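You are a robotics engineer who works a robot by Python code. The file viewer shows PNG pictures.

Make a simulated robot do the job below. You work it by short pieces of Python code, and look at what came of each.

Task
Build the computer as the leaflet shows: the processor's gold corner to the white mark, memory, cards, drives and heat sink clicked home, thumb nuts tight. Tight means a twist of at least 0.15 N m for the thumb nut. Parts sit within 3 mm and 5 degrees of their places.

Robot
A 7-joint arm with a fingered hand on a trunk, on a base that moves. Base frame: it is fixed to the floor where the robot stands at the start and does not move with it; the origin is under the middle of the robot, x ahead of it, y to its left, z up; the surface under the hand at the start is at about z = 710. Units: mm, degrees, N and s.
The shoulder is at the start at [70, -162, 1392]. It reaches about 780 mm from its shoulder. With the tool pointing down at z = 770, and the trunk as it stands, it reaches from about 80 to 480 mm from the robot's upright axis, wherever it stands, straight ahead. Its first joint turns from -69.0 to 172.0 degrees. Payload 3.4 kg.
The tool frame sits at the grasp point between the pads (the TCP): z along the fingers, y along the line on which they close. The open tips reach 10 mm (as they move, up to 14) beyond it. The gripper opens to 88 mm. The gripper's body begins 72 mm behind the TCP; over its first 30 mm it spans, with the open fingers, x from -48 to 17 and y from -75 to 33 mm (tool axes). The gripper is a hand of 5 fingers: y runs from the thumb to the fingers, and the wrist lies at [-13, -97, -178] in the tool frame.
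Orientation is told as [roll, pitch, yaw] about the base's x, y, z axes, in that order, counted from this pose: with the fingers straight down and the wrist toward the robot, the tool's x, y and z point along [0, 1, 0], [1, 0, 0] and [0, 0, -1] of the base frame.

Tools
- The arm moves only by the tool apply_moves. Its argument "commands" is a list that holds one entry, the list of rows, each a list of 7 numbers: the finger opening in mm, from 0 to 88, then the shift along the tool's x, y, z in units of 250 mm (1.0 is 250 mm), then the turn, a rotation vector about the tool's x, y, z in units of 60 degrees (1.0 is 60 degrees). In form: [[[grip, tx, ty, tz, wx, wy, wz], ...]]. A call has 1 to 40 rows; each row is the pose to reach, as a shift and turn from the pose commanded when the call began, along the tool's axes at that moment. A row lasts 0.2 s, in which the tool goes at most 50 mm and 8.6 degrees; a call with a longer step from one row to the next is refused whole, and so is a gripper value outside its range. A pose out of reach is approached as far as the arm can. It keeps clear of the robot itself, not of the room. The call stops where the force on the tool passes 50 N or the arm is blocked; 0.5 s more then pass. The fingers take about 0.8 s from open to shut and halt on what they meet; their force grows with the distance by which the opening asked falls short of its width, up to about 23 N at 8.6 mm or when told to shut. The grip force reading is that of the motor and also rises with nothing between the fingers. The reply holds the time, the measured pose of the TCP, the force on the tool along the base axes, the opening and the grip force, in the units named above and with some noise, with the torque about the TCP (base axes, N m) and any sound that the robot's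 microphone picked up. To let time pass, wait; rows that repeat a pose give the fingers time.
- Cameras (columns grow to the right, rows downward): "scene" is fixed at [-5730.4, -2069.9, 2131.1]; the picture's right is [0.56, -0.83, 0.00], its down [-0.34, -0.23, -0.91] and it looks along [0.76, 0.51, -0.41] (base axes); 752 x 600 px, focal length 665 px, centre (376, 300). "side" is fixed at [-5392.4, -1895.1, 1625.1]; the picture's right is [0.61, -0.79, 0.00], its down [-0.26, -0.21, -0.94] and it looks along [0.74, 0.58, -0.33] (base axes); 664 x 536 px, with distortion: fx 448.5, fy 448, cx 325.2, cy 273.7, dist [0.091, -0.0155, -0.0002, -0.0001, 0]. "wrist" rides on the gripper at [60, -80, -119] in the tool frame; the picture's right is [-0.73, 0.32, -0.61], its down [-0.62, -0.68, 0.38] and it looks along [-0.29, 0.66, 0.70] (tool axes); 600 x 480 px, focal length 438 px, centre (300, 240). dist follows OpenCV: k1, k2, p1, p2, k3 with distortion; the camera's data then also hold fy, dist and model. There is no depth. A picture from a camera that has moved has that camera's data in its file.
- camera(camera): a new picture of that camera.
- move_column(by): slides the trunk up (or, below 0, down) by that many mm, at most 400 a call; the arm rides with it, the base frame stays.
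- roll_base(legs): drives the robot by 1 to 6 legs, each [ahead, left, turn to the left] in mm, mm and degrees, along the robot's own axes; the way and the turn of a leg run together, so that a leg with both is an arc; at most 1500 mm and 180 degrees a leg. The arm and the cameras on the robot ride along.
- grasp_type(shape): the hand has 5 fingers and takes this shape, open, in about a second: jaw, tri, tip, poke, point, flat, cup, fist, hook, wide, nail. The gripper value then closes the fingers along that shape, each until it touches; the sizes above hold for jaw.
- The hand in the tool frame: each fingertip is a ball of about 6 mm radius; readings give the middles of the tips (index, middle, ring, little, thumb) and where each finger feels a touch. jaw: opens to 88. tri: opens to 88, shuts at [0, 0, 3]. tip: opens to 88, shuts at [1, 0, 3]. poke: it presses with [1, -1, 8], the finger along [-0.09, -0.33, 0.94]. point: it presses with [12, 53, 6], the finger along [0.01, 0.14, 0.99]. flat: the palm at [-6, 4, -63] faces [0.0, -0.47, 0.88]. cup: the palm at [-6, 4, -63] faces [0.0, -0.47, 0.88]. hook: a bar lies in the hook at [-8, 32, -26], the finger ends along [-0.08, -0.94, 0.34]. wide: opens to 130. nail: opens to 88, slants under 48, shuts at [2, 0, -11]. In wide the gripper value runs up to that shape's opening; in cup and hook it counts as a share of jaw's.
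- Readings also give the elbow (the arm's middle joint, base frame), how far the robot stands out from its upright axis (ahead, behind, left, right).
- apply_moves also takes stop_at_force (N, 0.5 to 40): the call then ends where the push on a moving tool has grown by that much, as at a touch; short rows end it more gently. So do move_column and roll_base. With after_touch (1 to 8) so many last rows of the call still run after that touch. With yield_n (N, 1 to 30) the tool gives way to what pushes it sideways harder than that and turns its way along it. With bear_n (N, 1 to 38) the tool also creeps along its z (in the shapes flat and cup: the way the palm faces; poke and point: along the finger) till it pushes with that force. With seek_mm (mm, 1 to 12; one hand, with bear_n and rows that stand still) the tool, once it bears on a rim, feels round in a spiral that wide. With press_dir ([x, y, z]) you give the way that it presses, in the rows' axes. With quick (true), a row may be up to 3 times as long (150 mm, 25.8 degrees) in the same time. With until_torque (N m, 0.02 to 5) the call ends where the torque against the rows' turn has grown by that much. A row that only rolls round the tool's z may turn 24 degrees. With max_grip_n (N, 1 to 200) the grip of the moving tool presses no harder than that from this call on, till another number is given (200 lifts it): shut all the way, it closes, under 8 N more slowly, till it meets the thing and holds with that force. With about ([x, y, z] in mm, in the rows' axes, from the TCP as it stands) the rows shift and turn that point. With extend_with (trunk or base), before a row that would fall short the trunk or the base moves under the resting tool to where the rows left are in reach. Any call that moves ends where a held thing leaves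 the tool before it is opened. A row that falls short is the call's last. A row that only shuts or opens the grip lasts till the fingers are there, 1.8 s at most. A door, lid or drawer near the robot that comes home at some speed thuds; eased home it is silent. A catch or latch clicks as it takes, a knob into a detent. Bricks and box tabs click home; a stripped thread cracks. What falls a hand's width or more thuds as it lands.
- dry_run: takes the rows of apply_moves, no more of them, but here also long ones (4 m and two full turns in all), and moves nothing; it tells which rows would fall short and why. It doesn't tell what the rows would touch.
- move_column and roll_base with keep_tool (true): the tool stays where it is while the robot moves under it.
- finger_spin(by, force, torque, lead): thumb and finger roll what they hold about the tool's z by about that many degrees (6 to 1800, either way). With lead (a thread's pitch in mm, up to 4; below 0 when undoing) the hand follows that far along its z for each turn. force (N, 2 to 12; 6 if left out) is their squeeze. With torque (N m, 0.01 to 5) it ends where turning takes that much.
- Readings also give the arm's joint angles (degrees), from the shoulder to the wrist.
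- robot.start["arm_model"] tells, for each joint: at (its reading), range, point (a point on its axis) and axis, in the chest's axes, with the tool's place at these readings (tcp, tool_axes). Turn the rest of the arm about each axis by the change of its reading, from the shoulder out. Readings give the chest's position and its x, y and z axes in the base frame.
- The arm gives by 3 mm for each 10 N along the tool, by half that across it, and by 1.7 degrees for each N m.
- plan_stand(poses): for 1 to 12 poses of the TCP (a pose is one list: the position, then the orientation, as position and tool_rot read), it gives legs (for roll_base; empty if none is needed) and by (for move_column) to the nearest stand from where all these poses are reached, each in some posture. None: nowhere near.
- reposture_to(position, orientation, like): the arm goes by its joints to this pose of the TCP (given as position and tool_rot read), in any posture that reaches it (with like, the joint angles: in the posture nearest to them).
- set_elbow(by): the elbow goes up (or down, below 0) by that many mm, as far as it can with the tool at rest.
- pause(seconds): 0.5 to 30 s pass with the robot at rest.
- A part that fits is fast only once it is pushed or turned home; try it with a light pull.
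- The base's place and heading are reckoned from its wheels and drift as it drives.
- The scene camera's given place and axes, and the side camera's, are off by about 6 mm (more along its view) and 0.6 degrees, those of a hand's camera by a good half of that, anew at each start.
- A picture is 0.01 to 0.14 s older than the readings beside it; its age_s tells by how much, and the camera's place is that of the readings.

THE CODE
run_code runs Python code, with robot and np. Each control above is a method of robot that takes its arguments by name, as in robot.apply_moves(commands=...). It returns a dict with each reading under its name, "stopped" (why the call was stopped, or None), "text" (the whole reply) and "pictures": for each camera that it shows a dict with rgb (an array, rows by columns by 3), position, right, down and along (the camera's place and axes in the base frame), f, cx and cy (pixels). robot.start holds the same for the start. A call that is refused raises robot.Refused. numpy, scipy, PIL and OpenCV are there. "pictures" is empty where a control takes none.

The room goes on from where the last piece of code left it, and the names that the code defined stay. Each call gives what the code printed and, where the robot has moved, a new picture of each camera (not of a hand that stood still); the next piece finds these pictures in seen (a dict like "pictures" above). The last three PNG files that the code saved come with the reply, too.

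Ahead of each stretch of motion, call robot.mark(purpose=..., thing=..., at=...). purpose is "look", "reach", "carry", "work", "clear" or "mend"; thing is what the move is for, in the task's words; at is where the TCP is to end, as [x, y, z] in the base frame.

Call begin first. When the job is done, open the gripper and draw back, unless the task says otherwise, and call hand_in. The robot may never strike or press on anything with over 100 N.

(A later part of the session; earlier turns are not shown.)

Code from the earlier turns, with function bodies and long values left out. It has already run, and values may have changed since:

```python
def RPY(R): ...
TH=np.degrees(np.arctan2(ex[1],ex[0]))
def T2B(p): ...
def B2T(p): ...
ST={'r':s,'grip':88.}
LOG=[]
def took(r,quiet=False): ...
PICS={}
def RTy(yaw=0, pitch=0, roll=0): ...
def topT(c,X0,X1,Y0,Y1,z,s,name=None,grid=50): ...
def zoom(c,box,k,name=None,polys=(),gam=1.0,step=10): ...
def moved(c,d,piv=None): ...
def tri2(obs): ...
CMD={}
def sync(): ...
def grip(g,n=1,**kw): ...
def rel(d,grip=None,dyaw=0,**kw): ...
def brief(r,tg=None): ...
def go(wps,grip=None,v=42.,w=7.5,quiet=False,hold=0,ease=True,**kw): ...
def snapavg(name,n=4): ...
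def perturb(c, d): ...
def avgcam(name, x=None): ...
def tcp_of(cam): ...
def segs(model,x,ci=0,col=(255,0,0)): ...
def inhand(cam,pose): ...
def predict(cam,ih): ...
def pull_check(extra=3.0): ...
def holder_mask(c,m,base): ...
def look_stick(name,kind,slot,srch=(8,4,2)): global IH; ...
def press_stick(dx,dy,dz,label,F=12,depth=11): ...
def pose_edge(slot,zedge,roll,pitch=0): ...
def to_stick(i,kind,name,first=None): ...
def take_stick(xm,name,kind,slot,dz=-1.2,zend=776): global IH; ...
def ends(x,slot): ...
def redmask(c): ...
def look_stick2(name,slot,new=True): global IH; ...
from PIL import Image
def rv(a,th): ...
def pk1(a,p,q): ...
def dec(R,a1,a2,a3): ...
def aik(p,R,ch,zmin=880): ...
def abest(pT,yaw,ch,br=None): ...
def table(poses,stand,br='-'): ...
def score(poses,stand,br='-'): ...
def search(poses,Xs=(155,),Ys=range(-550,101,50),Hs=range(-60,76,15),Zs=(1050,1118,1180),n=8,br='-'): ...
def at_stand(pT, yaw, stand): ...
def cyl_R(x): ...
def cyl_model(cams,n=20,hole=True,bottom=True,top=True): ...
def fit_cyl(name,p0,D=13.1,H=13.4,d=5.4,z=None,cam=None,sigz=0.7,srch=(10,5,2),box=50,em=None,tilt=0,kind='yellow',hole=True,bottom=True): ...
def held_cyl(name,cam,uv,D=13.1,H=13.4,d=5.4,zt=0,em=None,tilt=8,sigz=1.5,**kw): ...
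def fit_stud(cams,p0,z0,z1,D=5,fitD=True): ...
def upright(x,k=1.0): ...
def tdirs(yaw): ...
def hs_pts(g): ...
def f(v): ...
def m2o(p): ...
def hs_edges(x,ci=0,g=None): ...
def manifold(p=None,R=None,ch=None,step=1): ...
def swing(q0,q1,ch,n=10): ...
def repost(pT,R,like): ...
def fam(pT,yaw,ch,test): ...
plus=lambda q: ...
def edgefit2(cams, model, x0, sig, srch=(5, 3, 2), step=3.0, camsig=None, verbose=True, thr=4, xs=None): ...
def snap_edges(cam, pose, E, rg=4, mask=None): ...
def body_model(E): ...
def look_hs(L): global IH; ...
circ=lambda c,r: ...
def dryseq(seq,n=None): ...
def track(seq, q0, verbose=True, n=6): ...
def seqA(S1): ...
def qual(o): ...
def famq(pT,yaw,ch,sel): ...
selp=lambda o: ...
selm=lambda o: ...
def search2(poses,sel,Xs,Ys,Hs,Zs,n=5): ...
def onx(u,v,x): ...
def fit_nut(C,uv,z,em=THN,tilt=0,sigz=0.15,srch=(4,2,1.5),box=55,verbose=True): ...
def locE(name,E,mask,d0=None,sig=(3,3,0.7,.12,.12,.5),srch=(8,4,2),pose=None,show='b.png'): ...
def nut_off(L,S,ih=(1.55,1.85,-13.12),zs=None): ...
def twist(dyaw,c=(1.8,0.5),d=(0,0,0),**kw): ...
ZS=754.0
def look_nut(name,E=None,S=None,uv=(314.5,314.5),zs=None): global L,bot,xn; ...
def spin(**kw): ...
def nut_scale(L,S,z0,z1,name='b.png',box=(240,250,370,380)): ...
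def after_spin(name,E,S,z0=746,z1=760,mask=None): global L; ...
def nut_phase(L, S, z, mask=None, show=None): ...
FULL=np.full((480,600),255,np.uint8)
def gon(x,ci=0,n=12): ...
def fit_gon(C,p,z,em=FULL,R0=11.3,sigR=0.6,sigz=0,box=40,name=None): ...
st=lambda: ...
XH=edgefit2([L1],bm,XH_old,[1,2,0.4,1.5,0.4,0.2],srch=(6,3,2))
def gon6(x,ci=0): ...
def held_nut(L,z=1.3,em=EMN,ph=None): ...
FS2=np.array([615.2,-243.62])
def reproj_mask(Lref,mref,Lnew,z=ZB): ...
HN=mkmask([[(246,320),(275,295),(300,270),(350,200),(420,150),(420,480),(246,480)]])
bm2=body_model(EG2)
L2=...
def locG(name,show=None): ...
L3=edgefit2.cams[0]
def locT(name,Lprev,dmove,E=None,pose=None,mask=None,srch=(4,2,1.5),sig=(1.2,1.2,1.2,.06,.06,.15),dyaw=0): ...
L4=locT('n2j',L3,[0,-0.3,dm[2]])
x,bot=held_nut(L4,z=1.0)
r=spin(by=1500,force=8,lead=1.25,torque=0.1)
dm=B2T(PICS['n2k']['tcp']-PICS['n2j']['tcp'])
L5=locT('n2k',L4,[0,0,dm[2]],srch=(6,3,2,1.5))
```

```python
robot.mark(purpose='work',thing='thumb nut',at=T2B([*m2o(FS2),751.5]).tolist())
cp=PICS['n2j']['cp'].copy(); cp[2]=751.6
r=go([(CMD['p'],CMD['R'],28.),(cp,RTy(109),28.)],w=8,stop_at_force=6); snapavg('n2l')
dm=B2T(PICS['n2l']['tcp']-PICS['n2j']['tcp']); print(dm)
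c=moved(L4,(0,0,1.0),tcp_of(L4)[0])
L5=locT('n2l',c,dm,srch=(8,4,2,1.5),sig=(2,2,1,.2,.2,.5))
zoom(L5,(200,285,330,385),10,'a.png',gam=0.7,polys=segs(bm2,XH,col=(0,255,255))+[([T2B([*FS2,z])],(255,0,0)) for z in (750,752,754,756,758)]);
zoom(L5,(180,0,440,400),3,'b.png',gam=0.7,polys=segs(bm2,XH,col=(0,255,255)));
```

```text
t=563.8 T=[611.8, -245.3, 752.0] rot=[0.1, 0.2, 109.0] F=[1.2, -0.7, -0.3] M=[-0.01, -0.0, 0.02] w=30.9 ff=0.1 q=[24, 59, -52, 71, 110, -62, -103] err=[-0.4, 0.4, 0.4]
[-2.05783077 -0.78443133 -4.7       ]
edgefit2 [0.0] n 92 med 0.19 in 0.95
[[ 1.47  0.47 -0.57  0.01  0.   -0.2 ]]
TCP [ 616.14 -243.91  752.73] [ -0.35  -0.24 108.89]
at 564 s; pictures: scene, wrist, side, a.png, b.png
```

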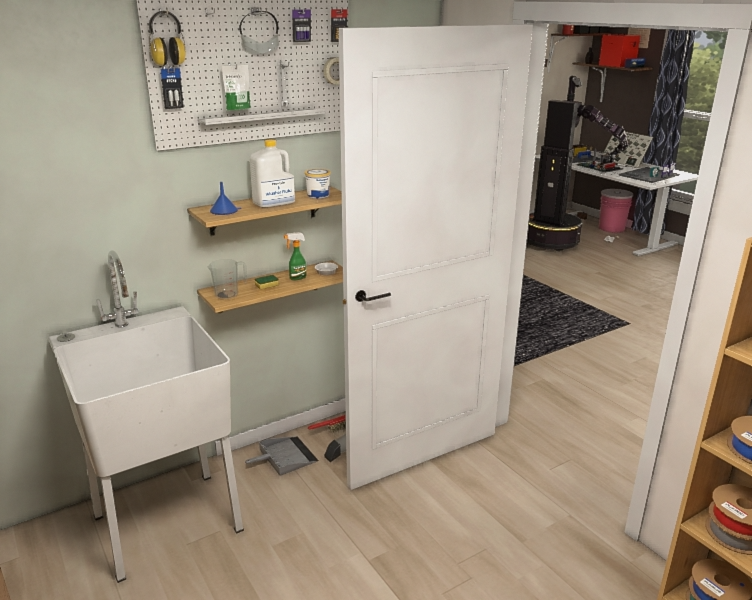

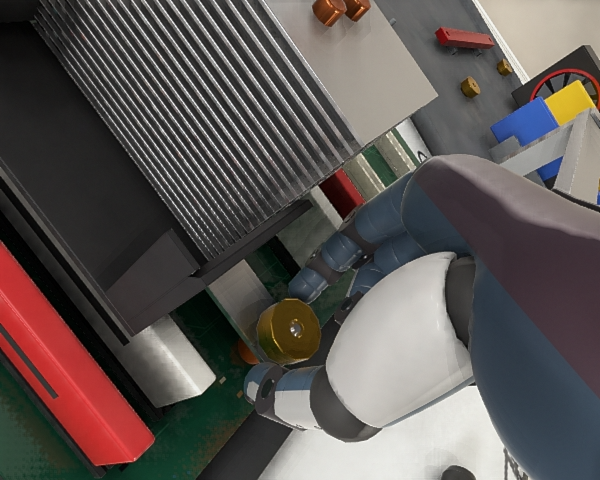

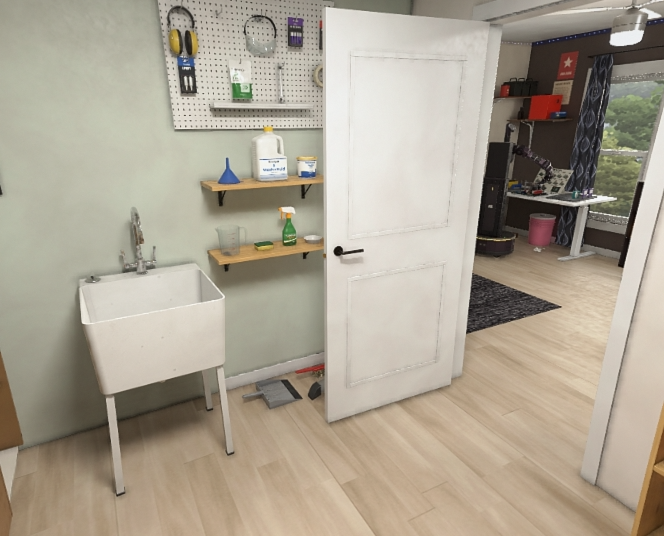

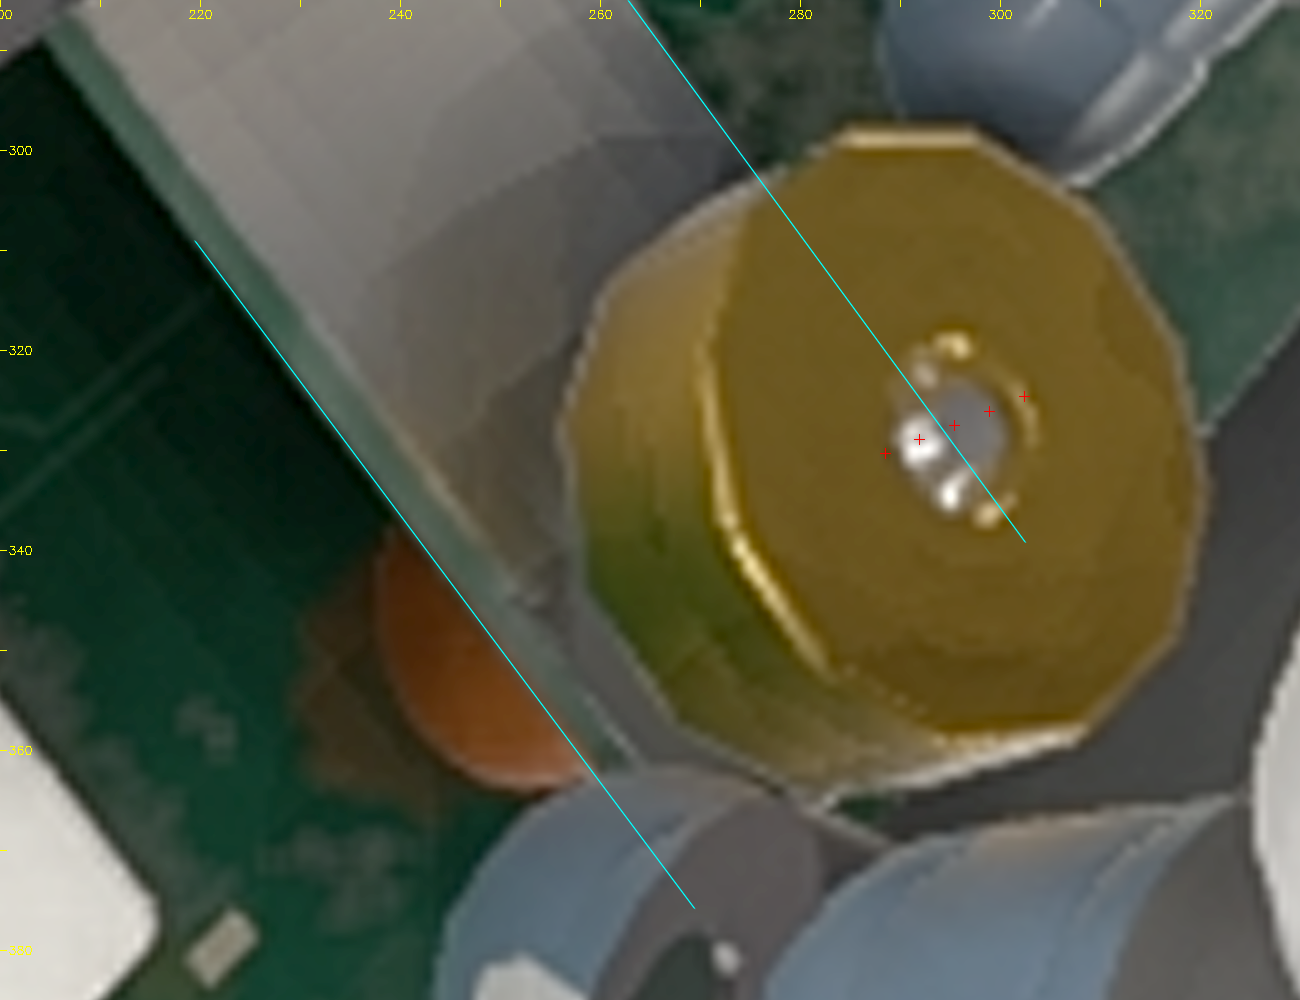

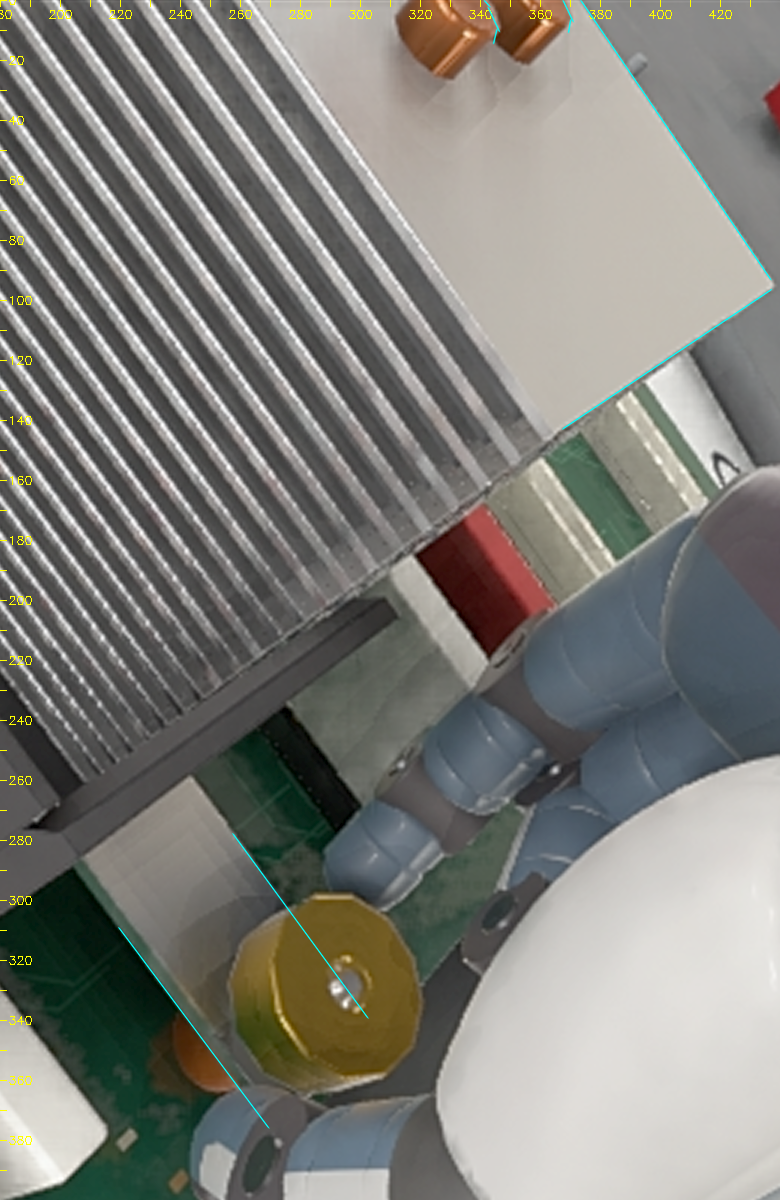

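```python
x,i1=fit_gon(L5,[*FS2],753.5,em=FULL,R0=11.21,sigR=0.05,sigz=0.5); ph0=x[3]%30
pa,Ra=tcp_of(L5); print('nut in tool',(Ra.T@(T2B(x[:3])-pa)).round(2),'phase',ph0)
r0=grip(0,n=2,max_grip_n=200)
r=twist(-44,c=(0.3,0),w=8,until_torque=0.2,ease=False)
```

```text
[ 615.73 -242.64  753.55   10.78   11.2     6.23]
   [ 615.69 -242.71  753.61    9.81   11.21    6.24]
   [ 615.21 -243.25  753.56   13.18   11.22    5.36]
nut in tool [ 0.67  0.93 -0.83] phase 13.18139448981157
t=565.5 T=[612.6, -246.9, 751.8] rot=[0.1, 0.2, 108.9] F=[-0.1, -1.3, 0.6] M=[0.02, 0.04, -0.07] w=15.1 ff=23.7 q=[24, 59, -52, 71, 110, -62, -103]
   | mean force: [0.13, -0.23, -0.06]
   | touch: [[1.4, 10.3, 2.8], -, -, -, [0.3, -10.0, 2.3]]
t=567.1 T=[611.5, -244.6, 751.9] rot=[0.1, -0.1, 65.2] F=[-1.3, 2.2, 1.1] M=[0.04, -0.0, 0.02] w=11.9 ff=22.7 q=[14, 70, -56, 89, 107, -22, -59] err=[-0.8, 1.3, 0.3]
   | touch: [[1.2, 8.8, 2.0], -, -, -, [-5.1, -9.6, 1.1]]
at 567 s; pictures: scene, wrist, side
```

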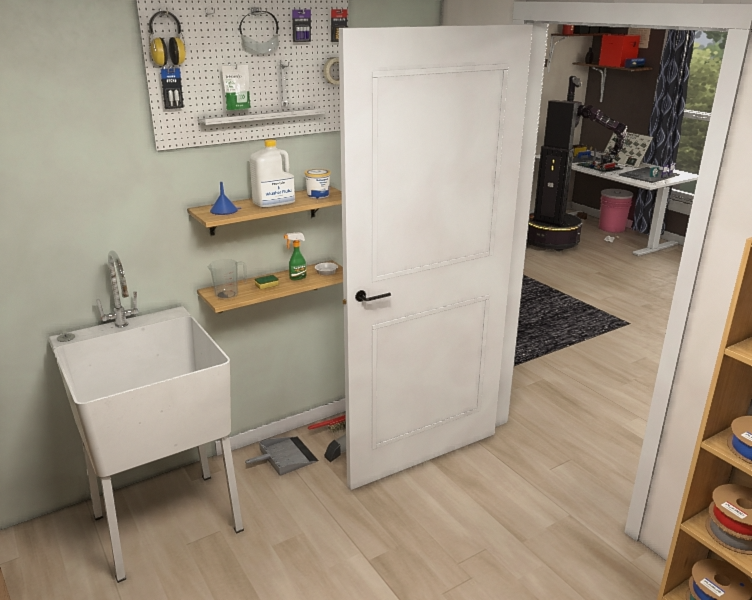

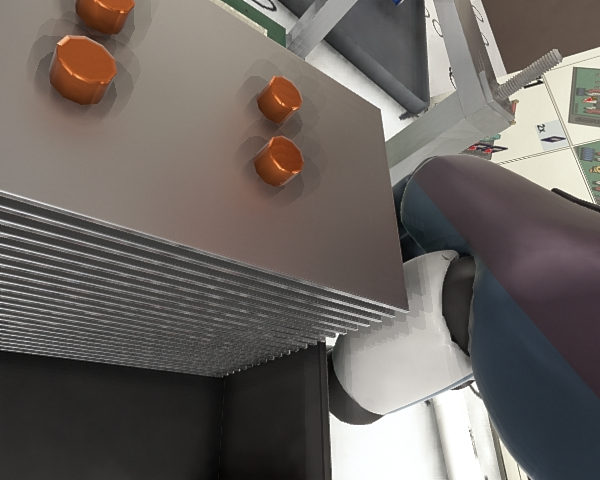

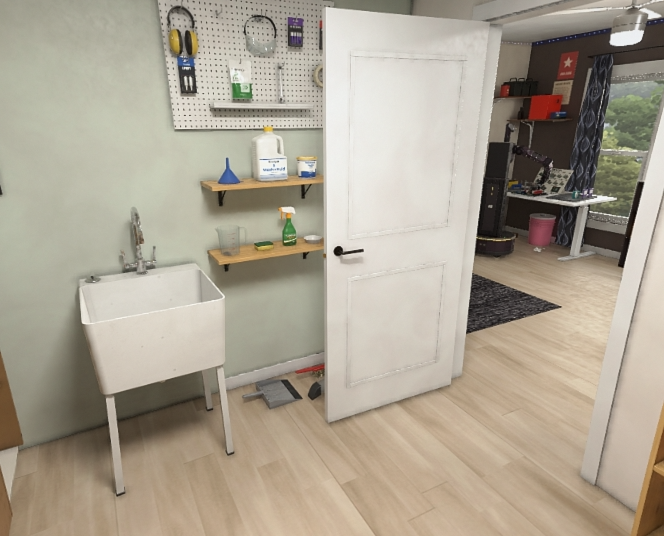

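```python
print(ST['r']['fingertips'])
r=go([(CMD['p'],CMD['R'],28.)],quiet=True)
r=go([(cp+T2B([0,0.3,0]),RTy(110),28.)],w=8); snapavg('n2m')
c=moved(L5,(0,0,1.0),tcp_of(L5)[0])
L6=locT('n2m',c,[0,0.3,0],srch=(8,4,2,1.5),sig=(2,2,1,.2,.2,.5))
x,i1=fit_gon(L6,[*FS2],753.5,em=FULL,R0=11.21,sigR=0.05,sigz=0.5,name='a.png')
pa,Ra=tcp_of(L6); print('nut in tool',(Ra.T@(T2B(x[:3])-pa)).round(2),'phase',x[3]%30,ph0)
```

```text
[[2.1, 9.3, 2.2], [-6.4, -1.9, -49.2], [-21.2, -4.1, -55.1], [-30.3, -4.5, -58.7], [-5.5, -9.9, 1.1]]
t=570.2 T=[612.0, -244.8, 751.4] rot=[0.0, 0.0, 110.2] F=[-0.5, 0.3, -0.7] M=[-0.04, -0.01, -0.02] w=28.2 ff=0.0 q=[24, 59, -51, 71, 110, -63, -104] err=[-0.2, 0.6, -0.2]
edgefit2 [0.0] n 89 med 0.22 in 0.94
[[ 0.7  -1.38 -0.04 -0.03  0.04  0.22]]
TCP [ 616.39 -244.93  752.62] [ -0.3   -0.23 110.12]
   [ 615.67 -243.14  753.71    1.76   11.23    6.19]
   [ 615.71 -243.02  753.64   15.22   11.22    6.21]
   [ 615.71 -243.04  753.64   15.69   11.22    6.22]
nut in tool [-0.01  2.01 -1.02] phase 15.686118781799838 13.18139448981157
at 570 s; pictures: scene, wrist, side, a.png
```

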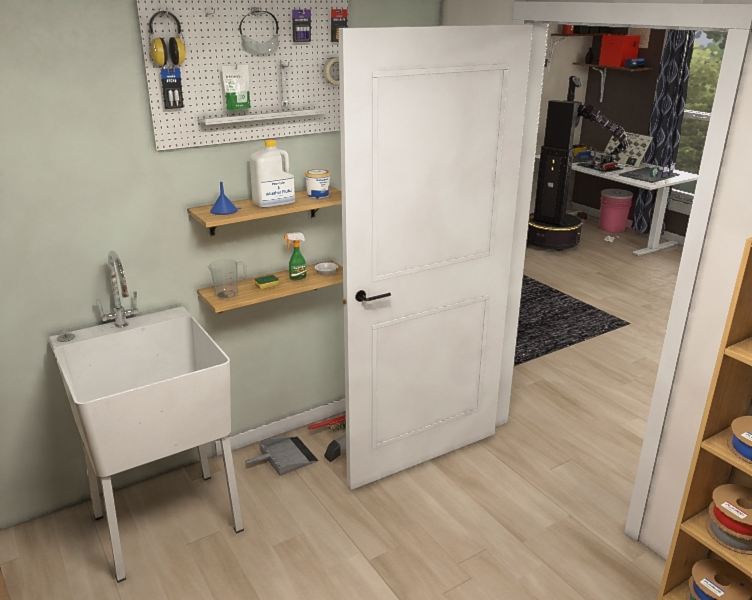

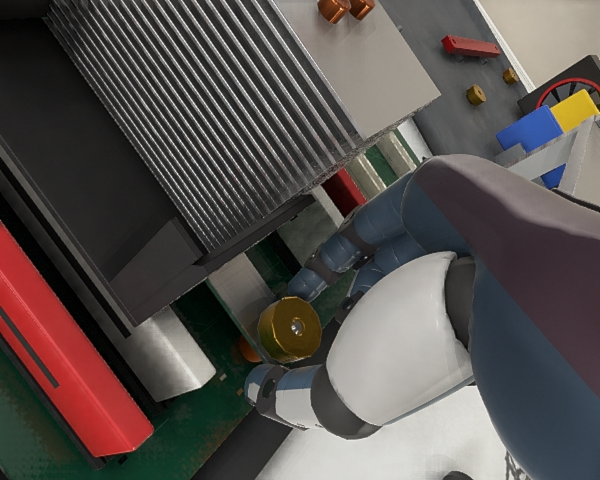

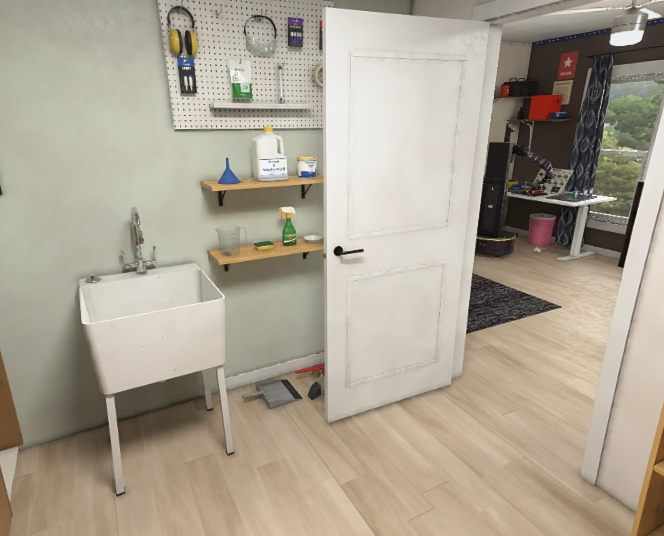

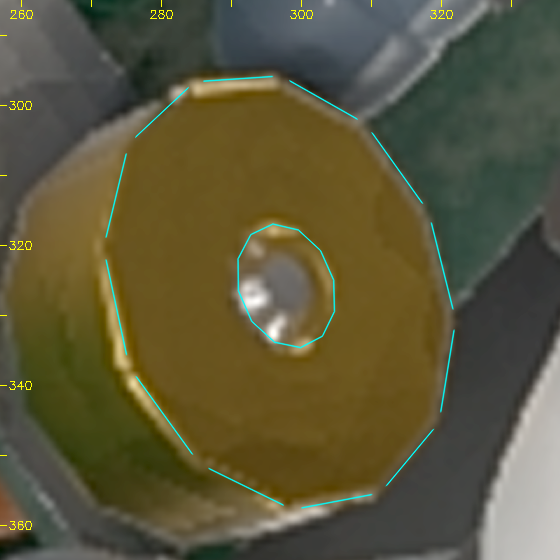

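```python
def gonO(x,ci=0): return gon(x)[:12]
for Lx in (L5,L6):
    Lx['emask']=FULL
    for ph in (5,12,20):
        x=edgefit2([Lx],gonO,[*FS2,753.6,ph,11.21,5.5],[2,2,0.1,30,0.05,0],srch=(3,2,1.5,1.5,1.5),step=1.5,verbose=False); print(x.round(2))
ims=[topT(Lx,600,631,-259,-228,753.6,22,grid=0) for Lx in (L5,L6)]
im=np.hstack(ims).astype(float); g=im.mean(2); 
Image.fromarray(np.vstack([im.astype(np.uint8),np.repeat(np.clip((g-np.median(g[250:450,150:280]))*12+128,0,255).astype(np.uint8)[...,None],3,2)])).save('a.png')
for l in LOG:
    if 445<l.get('time_s',0)<456 or l.get('time_s',0)>560: print(l['time_s'],l['tool_rot'],l['wrist_torque'],l['width'],l['finger_force'],np.array(l['fingertips'])[[0,4]].tolist(),l['stopped'],[s for s in l['text'].split('\n') if s.startswith('touch')])
```

```text
[ 615.71 -242.64  753.6    11.82   11.2     5.5 ]
[ 615.7  -242.64  753.6    11.91   11.2     5.5 ]
[ 615.24 -243.25  753.6    14.14   11.22    5.5 ]
[ 615.7  -242.99  753.6    14.91   11.22    5.5 ]
[ 615.7  -242.99  753.6    15.44   11.21    5.5 ]
[ 615.69 -242.98  753.6    15.33   11.21    5.5 ]
446.9 [0.2, 0.2, -107.9] [-0.01, -0.02, -0.02] 23.2 0.1 [[5.6, 17.8, 3.1], [-4.7, -19.2, 2.9]] None []
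448.2 [0.2, -0.1, -92.6] [-0.01, 0.02, -0.01] 26.2 0.0 [[-0.2, 18.8, 2.5], [-0.2, -20.9, 2.9]] None []
450.3 [0.2, -0.1, -92.7] [-0.05, 0.04, 0.02] 13.6 23.7 [[0.7, 12.2, 3.2], [0.1, -15.0, 1.5]] None ['touch: [[1.3, 8.7, 3.0], -, -, -, [-0.3, -10.8, 2.0]]']
452.1 [0.5, 0.1, -129.3] [-0.05, -0.01, 0.25] 11.9 22.8 [[1.3, 9.9, 3.0], [-9.4, -15.0, 0.9]] stopped in row 6: the torque grew by the amount asked; the commanded pose is now the measured one ['touch: [[0.6, 9.1, 2.8], -, -, -, [-7.3, -12.2, 1.6]]']
453.4 [0.4, 0.3, -129.6] [0.01, 0.0, 0.01] 32.7 0.0 [[0.2, 21.2, 2.2], [0.2, -22.9, 2.1]] None []
454.6 [-0.1, 0.1, -115.8] [0.06, -0.01, -0.01] 32.7 0.1 [[0.2, 21.2, 2.2], [0.2, -22.9, 2.1]] None []
561.7 [0.2, -0.2, 32.2] [-0.01, 0.0, 0.0] 22.5 0.0 [[-0.3, 16.0, 2.7], [-0.8, -14.5, 2.1]] None ['touch: [[-0.6, 10.9, 3.2], -, -, -, -]']
563.8 [0.1, 0.2, 85.5] [-0.01, 0.0, 0.02] 30.9 0.1 [[-0.1, 20.1, 3.5], [0.0, -20.6, 2.5]] None []
565.5 [0.1, 0.2, 85.4] [0.03, 0.03, -0.07] 15.1 23.7 [[1.0, 13.1, 2.9], [0.0, -12.8, 2.2]] None ['touch: [[1.4, 10.3, 2.8], -, -, -, [0.3, -10.0, 2.3]]']
567.1 [0.1, -0.1, 41.7] [0.04, -0.02, 0.02] 11.9 22.7 [[2.1, 9.3, 2.2], [-5.5, -9.9, 1.1]] None ['touch: [[1.2, 8.8, 2.0], -, -, -, [-5.1, -9.6, 1.1]]']
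568.3 [0.0, 0.0, 41.7] [0.02, 0.02, 0.0] 27.6 0.1 [[0.4, 20.8, 1.9], [-1.0, -21.2, 3.1]] None []
570.2 [0.0, 0.0, 86.7] [-0.04, 0.01, -0.02] 28.2 0.0 [[0.4, 20.8, 1.9], [-1.0, -21.2, 3.1]] None []
at 570 s; pictures: a.png
```

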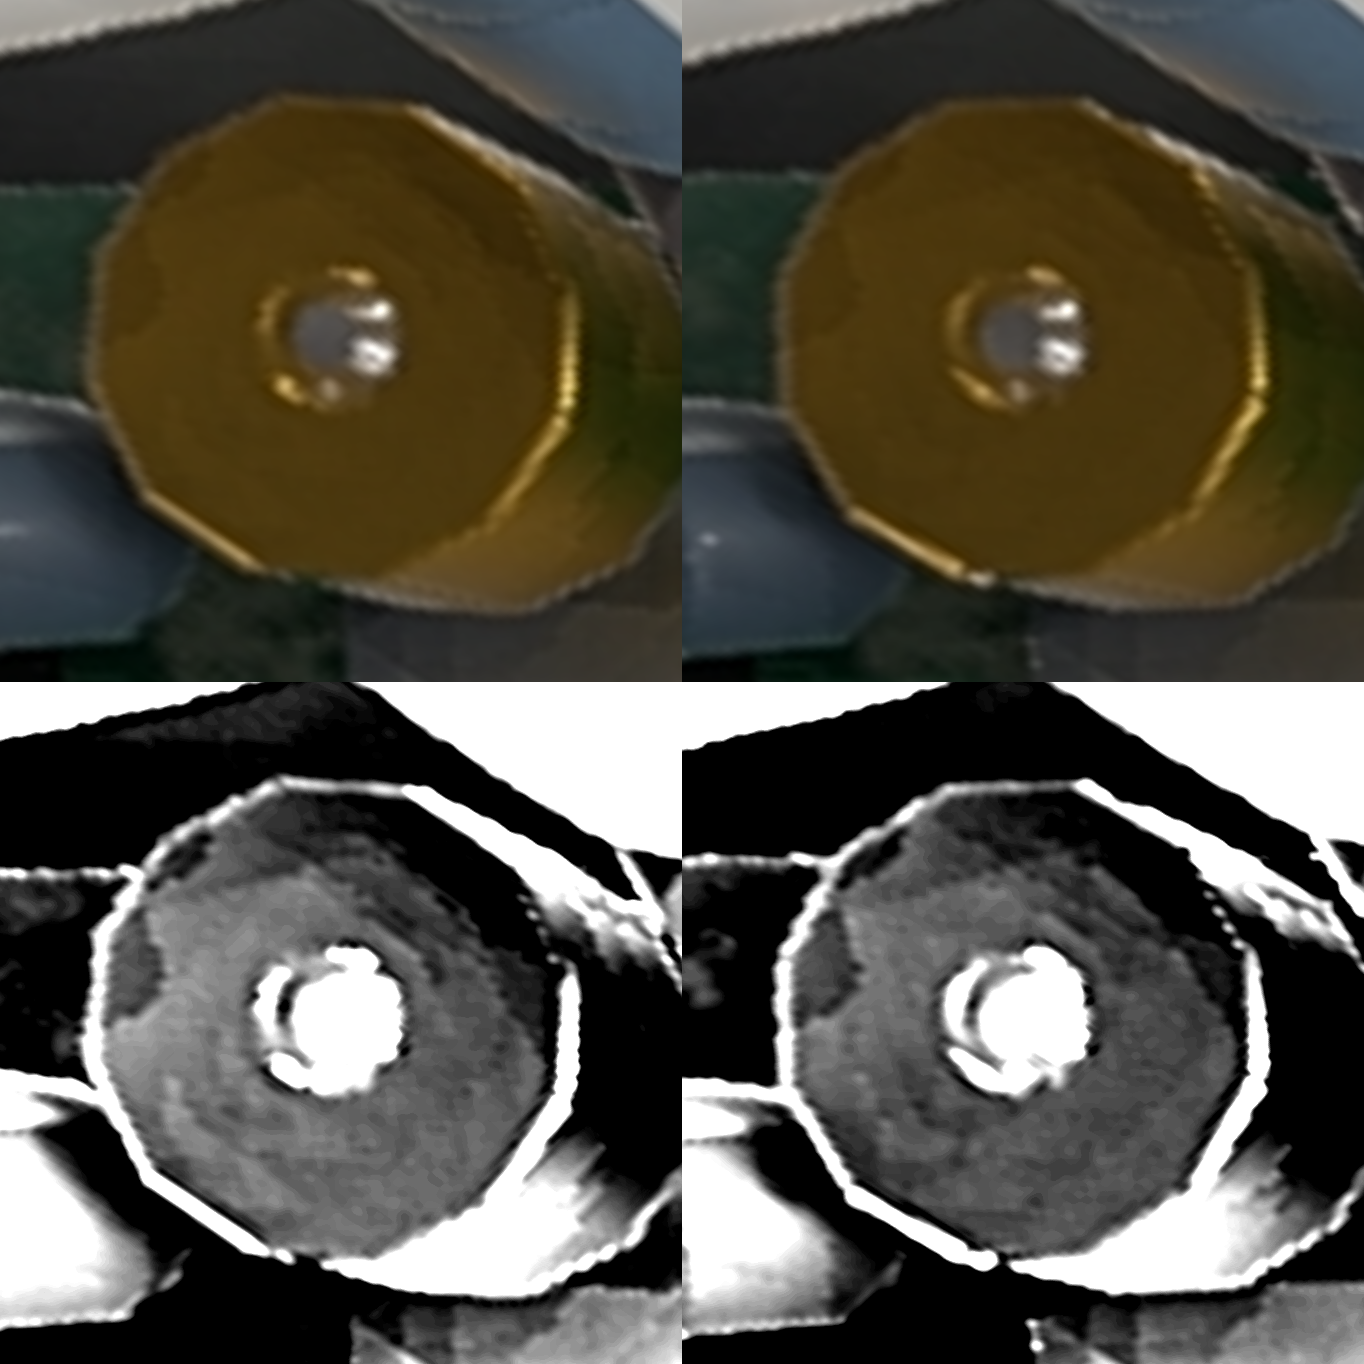

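```python
d=B2T(CMD['R']@[-0.3,1.8,0.8]); rel(d,quiet=True)
r0=grip(0,n=2,max_grip_n=200); print(np.array(r0['fingertips'])[[0,4]].tolist())
r=twist(-44,c=(0.3,0),w=8,until_torque=0.2,ease=False); print(np.array(r['fingertips'])[[0,4]].tolist())
```

```text
t=572.2 T=[613.6, -242.5, 753.2] rot=[-0.1, 0.1, 110.1] F=[0.2, 0.1, 7.5] M=[-0.09, -0.05, -0.01] w=4.6 ff=22.3 q=[24, 59, -51, 71, 110, -63, -104]
   | mean force: [-0.08, 0.02, 2.85]
   | touch: [[0.9, 8.6, 3.8], -, -, -, [-1.1, -12.5, 2.5]]
[[0.9, 8.1, 3.5], [0.1, -11.8, 2.9]]
t=574.4 T=[607.0, -237.0, 747.1] rot=[0.3, -0.4, 70.5] F=[2.7, 6.8, -3.3] M=[0.0, -0.01, 0.01] w=0.1 ff=23.1 q=[13, 68, -54, 88, 109, -26, -67] err=[0.0, 0.0, 0.0]
   | touch: [[0.6, -7.0, -2.4], -, -, -, -]
   | stopped in row 6: the held thing left the tool; the commanded pose is now the measured one
[[4.7, -12.0, -3.4], [-0.3, 16.8, -8.7]]
at 575 s; pictures: scene, wrist, side
```

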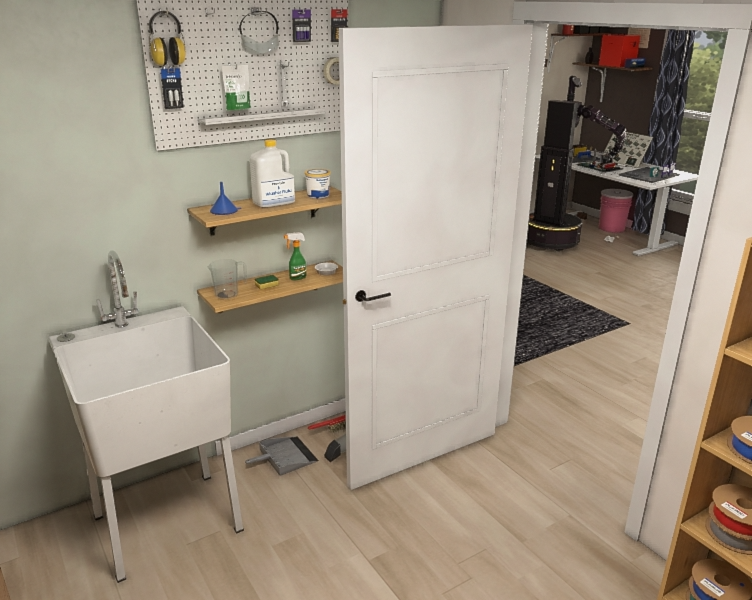

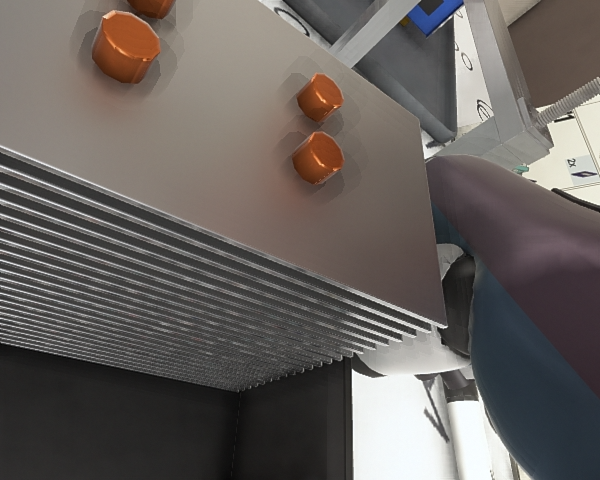

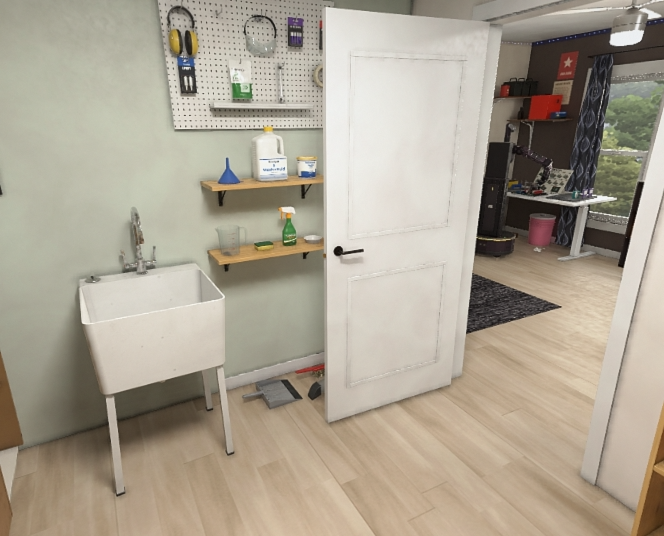

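```python
robot.mark(purpose='mend',thing='thumb nut',at=(CMD['p']+[0,0,24]).tolist())
r=rel([0,0,24],v=4,max_grip_n=3,stop_at_force=14); print(r['fingertips'])
```

```text
t=576.4 T=[604.7, -241.2, 747.0] rot=[0.6, 0.0, 70.7] F=[1.3, -0.7, -0.1] M=[0.04, -0.05, 0.04] w=1.2 ff=3.7 q=[12, 68, -54, 88, 108, -27, -66] err=[-2.3, -4.3, 0.0]
   | touch: [[1.1, -3.4, 1.2], -, -, -, [-0.9, 4.8, -9.9]]
   | stopped in row 5: the force on the tool changed by as much as was asked; the commanded pose now lies on the row's line, as far along as the tool got
[[4.0, -8.5, -0.8], [-7.7, -2.2, -47.9], [-20.5, -4.5, -52.9], [-31.4, -5.6, -58.0], [-1.0, 15.7, -6.9]]
at 576 s; pictures: scene, wrist, side
```

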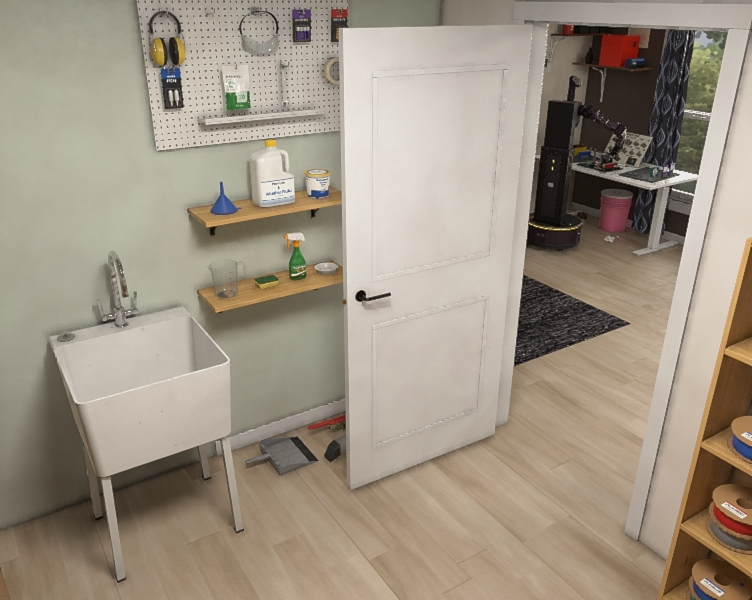

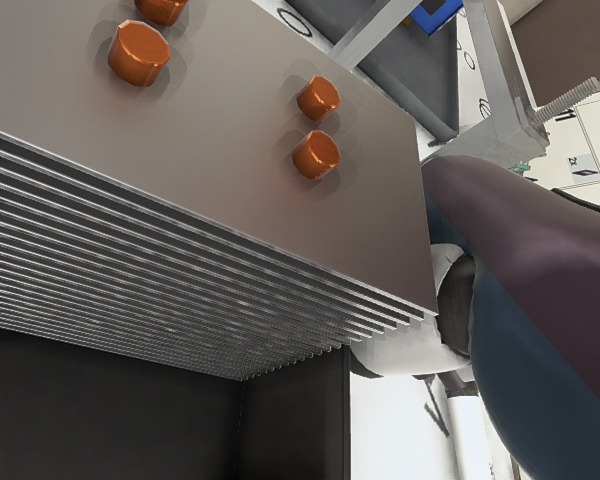

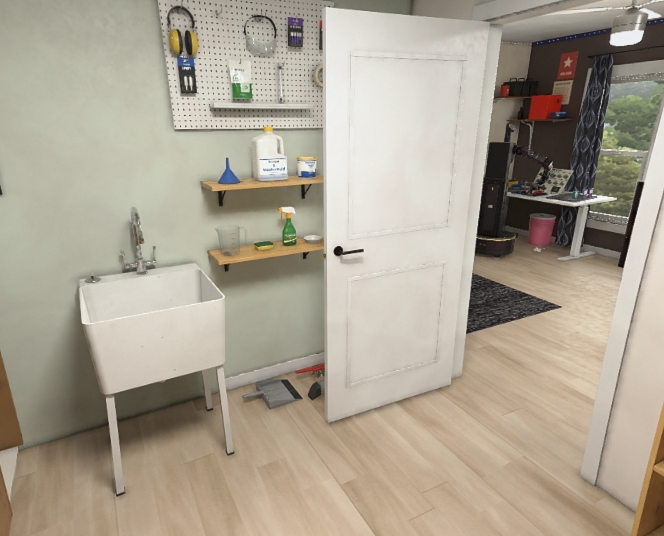

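```python
snapavg('n2n'); c=moved(avgcam('n2n'),(3.5,0.8,0),T2B([540,-200,0]))
pa,Ra=tcp_of(c); print(B2T(pa))
for nm,p in (('nut top',[615.6,-243.2,753.6]),('bar end',[624.7,-245.4,741.8]),('holder far-out corner',[582.8,-296,806]),('tower corner -Y',[579.4,-267.4,830]),('tower corner +Y',[579.4,-223.2,830]),('white mem L end',[606,-202,762.3]),('white mem R end',[606,-286.5,762.3])):
    print(nm,(Ra.T@(T2B(p)-pa)).round(1))
tips=np.array(ST['r']['fingertips']); print([B2T(pa+Ra@t).round(1).tolist() for t in tips])
zoom(c,(280,100,600,480),3,'a.png',gam=0.6,step=20,polys=[([pa+Ra@t],(255,0,0)) for t in tips[[0,4]]]+[(circ([615.6,-243.2,753.6],11),(0,255,255))]);
print(ST['r']['text'])
```

```text
[ 608.58180871 -239.82384979  748.08207978]
nut top [-7.7 -0.9 -5.6]
bar end [-17.1   0.1   6.1]
holder far-out corner [  6.3 -61.6 -57.8]
tower corner -Y [ 19.2 -35.7 -81.7]
tower corner +Y [ 33.9   6.  -81.6]
white mem L end [ 15.1  34.8 -14.1]
white mem R end [-12.9 -44.9 -14.3]
[[602.0, -246.5, 748.9], [615.6, -244.6, 795.9], [627.0, -251.0, 800.8], [636.9, -255.7, 805.8], [614.8, -225.4, 755.0]]
time_s: 576.4
position: [458.6, -462.1, 747.0]
tool_rot: [0.6, 0.0, 47.2]
wrist_force: [0.9, -1.2, -0.1]
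wrist_torque: [0.02, -0.06, 0.04]
width: 1.2
finger_force: 3.7
shape: tip
fingertips: [[4.0, -8.5, -0.8], [-7.7, -2.2, -47.9], [-20.5, -4.5, -52.9], [-31.4, -5.6, -58.0], [-1.0, 15.7, -6.9]]
touch: [[1.1, -3.4, 1.2], -, -, -, [-0.9, 4.8, -9.9]]
joint angles: [12.5, 68.1, -53.5, 88.2, 108.4, -26.6, -66.2]
elbow: [205.3, -573.3, 1096.7]
joints allow a turn about the tool's z of: [10.0, -160.0]
trunk travel left (down, up): [-712.0, 228.0]
robot x, y, heading: [113.7, -126.6, -3.8]
stands out: [416.0, 261.0, 261.0, 508.0]
chest position: [115.8, -130.6, 1226.4]
chest axes: [[0.9982, -0.0602, -0.0006], [0.0602, 0.9982, 0.0029], [0.0004, -0.0029, 1.0]]
stopped in row 5: the force on the tool changed by as much as was asked; the commanded pose now lies on the row's line, as far along as the tool got
at 576 s; pictures: a.png
```

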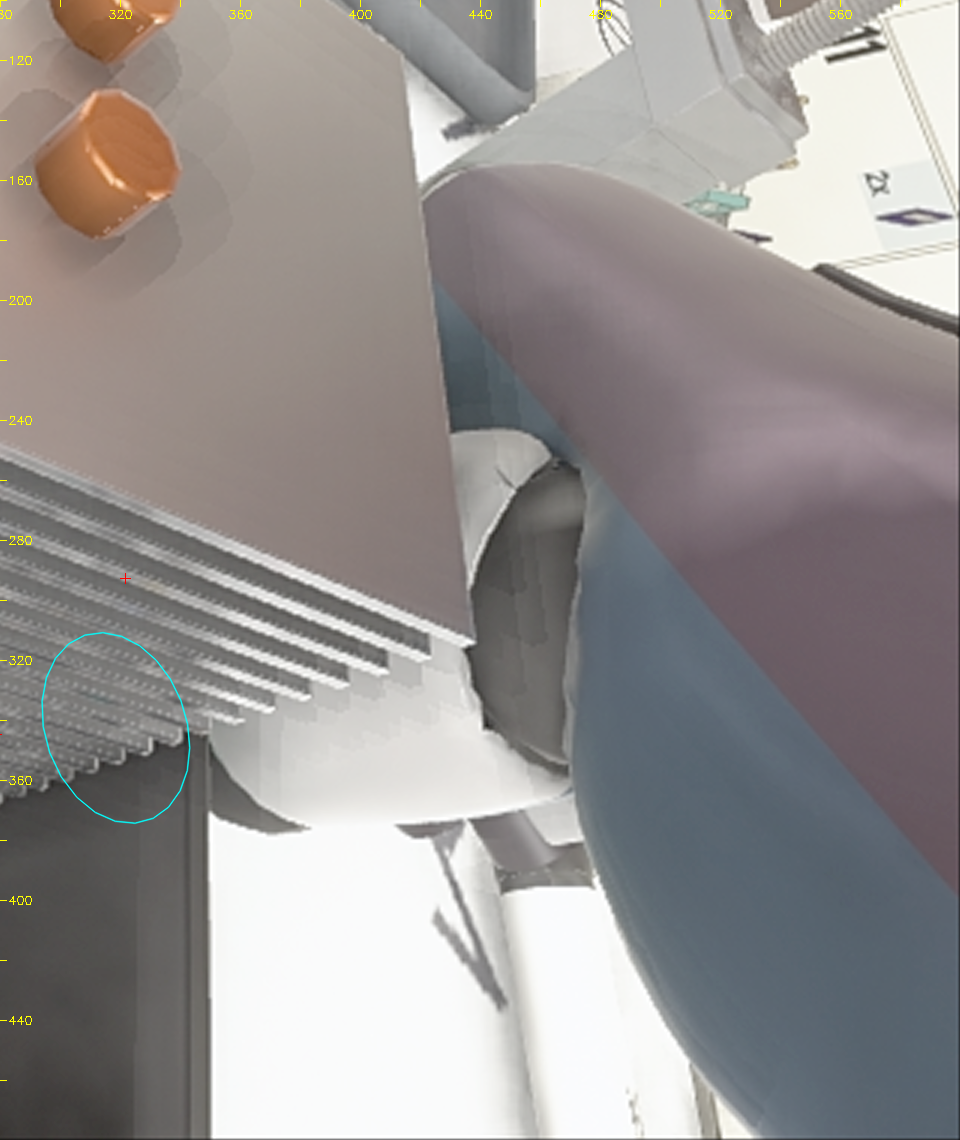

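```python
rows=[[float(g),0,0,0,0,0,0] for g in (4,8,12,16,20,24,28,30,30)]
r=robot.apply_moves(commands=[rows],yield_n=3); ST['grip']=30.; took(r,True); brief(r); sync(); print(r['fingertips'])
```

```text
t=583.8 T=[603.3, -237.4, 752.8] rot=[0.8, 0.2, 70.7] F=[-0.1, 0.6, 0.0] M=[-0.04, 0.06, 0.0] w=29.6 ff=0.0 q=[13, 68, -54, 89, 107, -26, -64]
   | mean force: [1.36, 0.73, 0.34]
   | touch: [-, -, -, -, [15.6, -29.9, -53.8]]
[[0.2, 20.9, 4.1], [-8.4, -3.0, -40.0], [-21.0, -5.7, -46.7], [-31.3, -7.1, -51.6], [0.3, -22.8, 2.2]]
at 584 s; pictures: scene, wrist, side
```

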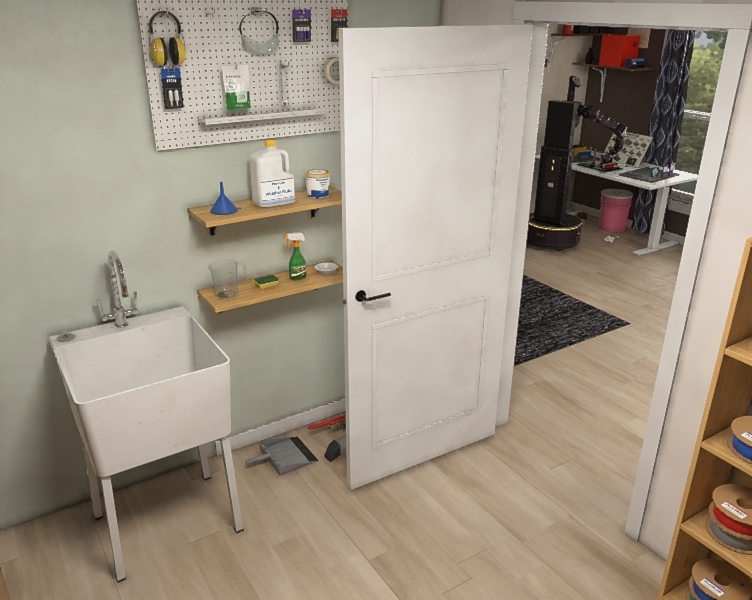

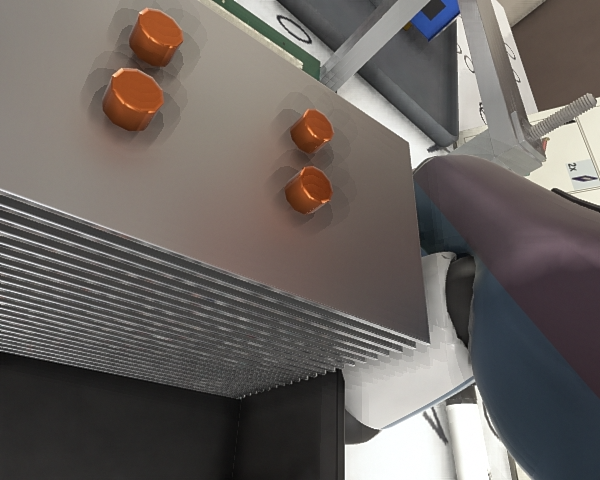

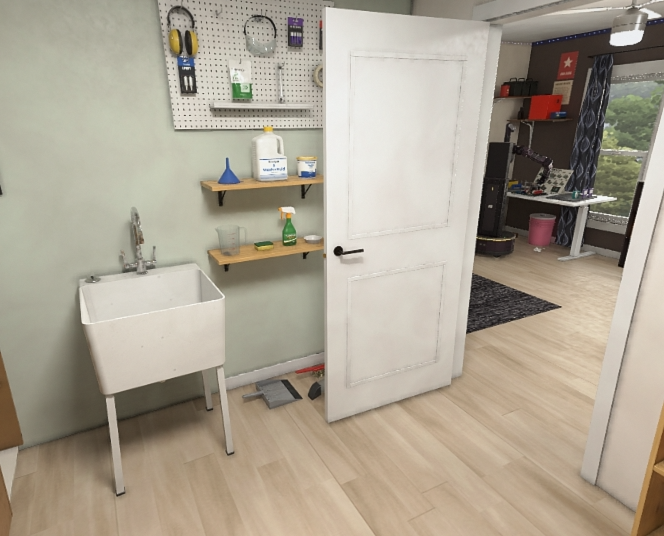

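```python
cp2=cp+T2B([0,1.5,1.0])
r=go([(cp2,RTy(80),30.),(cp2,RTy(110),30.)],v=6,w=8,stop_at_force=6); snapavg('n2o')
L7=locT('n2o',L6,[0,1.2,1.0],srch=(10,5,2,1.5),sig=(2,2,1,.2,.2,.5))
L7['emask']=FULL
for ph in (5,15,25):
    x=edgefit2([L7],gonO,[*FS2,753.6,ph,11.21,5.5],[2,2,0.1,30,0.05,0],srch=(3,2,1.5,1.5,1.5),step=1.5,verbose=False); print(x.round(2))
pa,Ra=tcp_of(L7); print('nut in tool',(Ra.T@(T2B(x[:3])-pa)).round(2))
Image.fromarray(np.hstack([topT(Lx,600,631,-259,-228,753.6,22,grid=0) for Lx in (L6,L7)])).save('a.png')
zoom(L7,(180,0,440,400),3,'b.png',gam=0.7,polys=segs(bm2,XH,col=(0,255,255)));
```

```text
t=585.7 T=[612.7, -244.5, 753.0] rot=[0.1, 0.1, 110.3] F=[-0.3, 0.4, -0.4] M=[0.0, -0.01, 0.02] w=29.5 ff=0.0 q=[23, 59, -51, 71, 109, -63, -104] err=[0.4, -0.3, 0.4]
edgefit2 [0.0] n 94 med 0.07 in 0.99
[[ 0.46  0.   -0.27 -0.04  0.05 -0.13]]
TCP [ 616.96 -243.88  753.25] [ -0.24  -0.2  109.99]
[ 616.71 -243.51  753.6    -0.36   11.2     5.5 ]
[ 616.66 -243.53  753.6    26.34   11.21    5.5 ]
[ 616.72 -243.51  753.6    29.83   11.2     5.5 ]
nut in tool [ 0.1   0.43 -0.35]
at 586 s; pictures: scene, wrist, side, a.png, b.png
```

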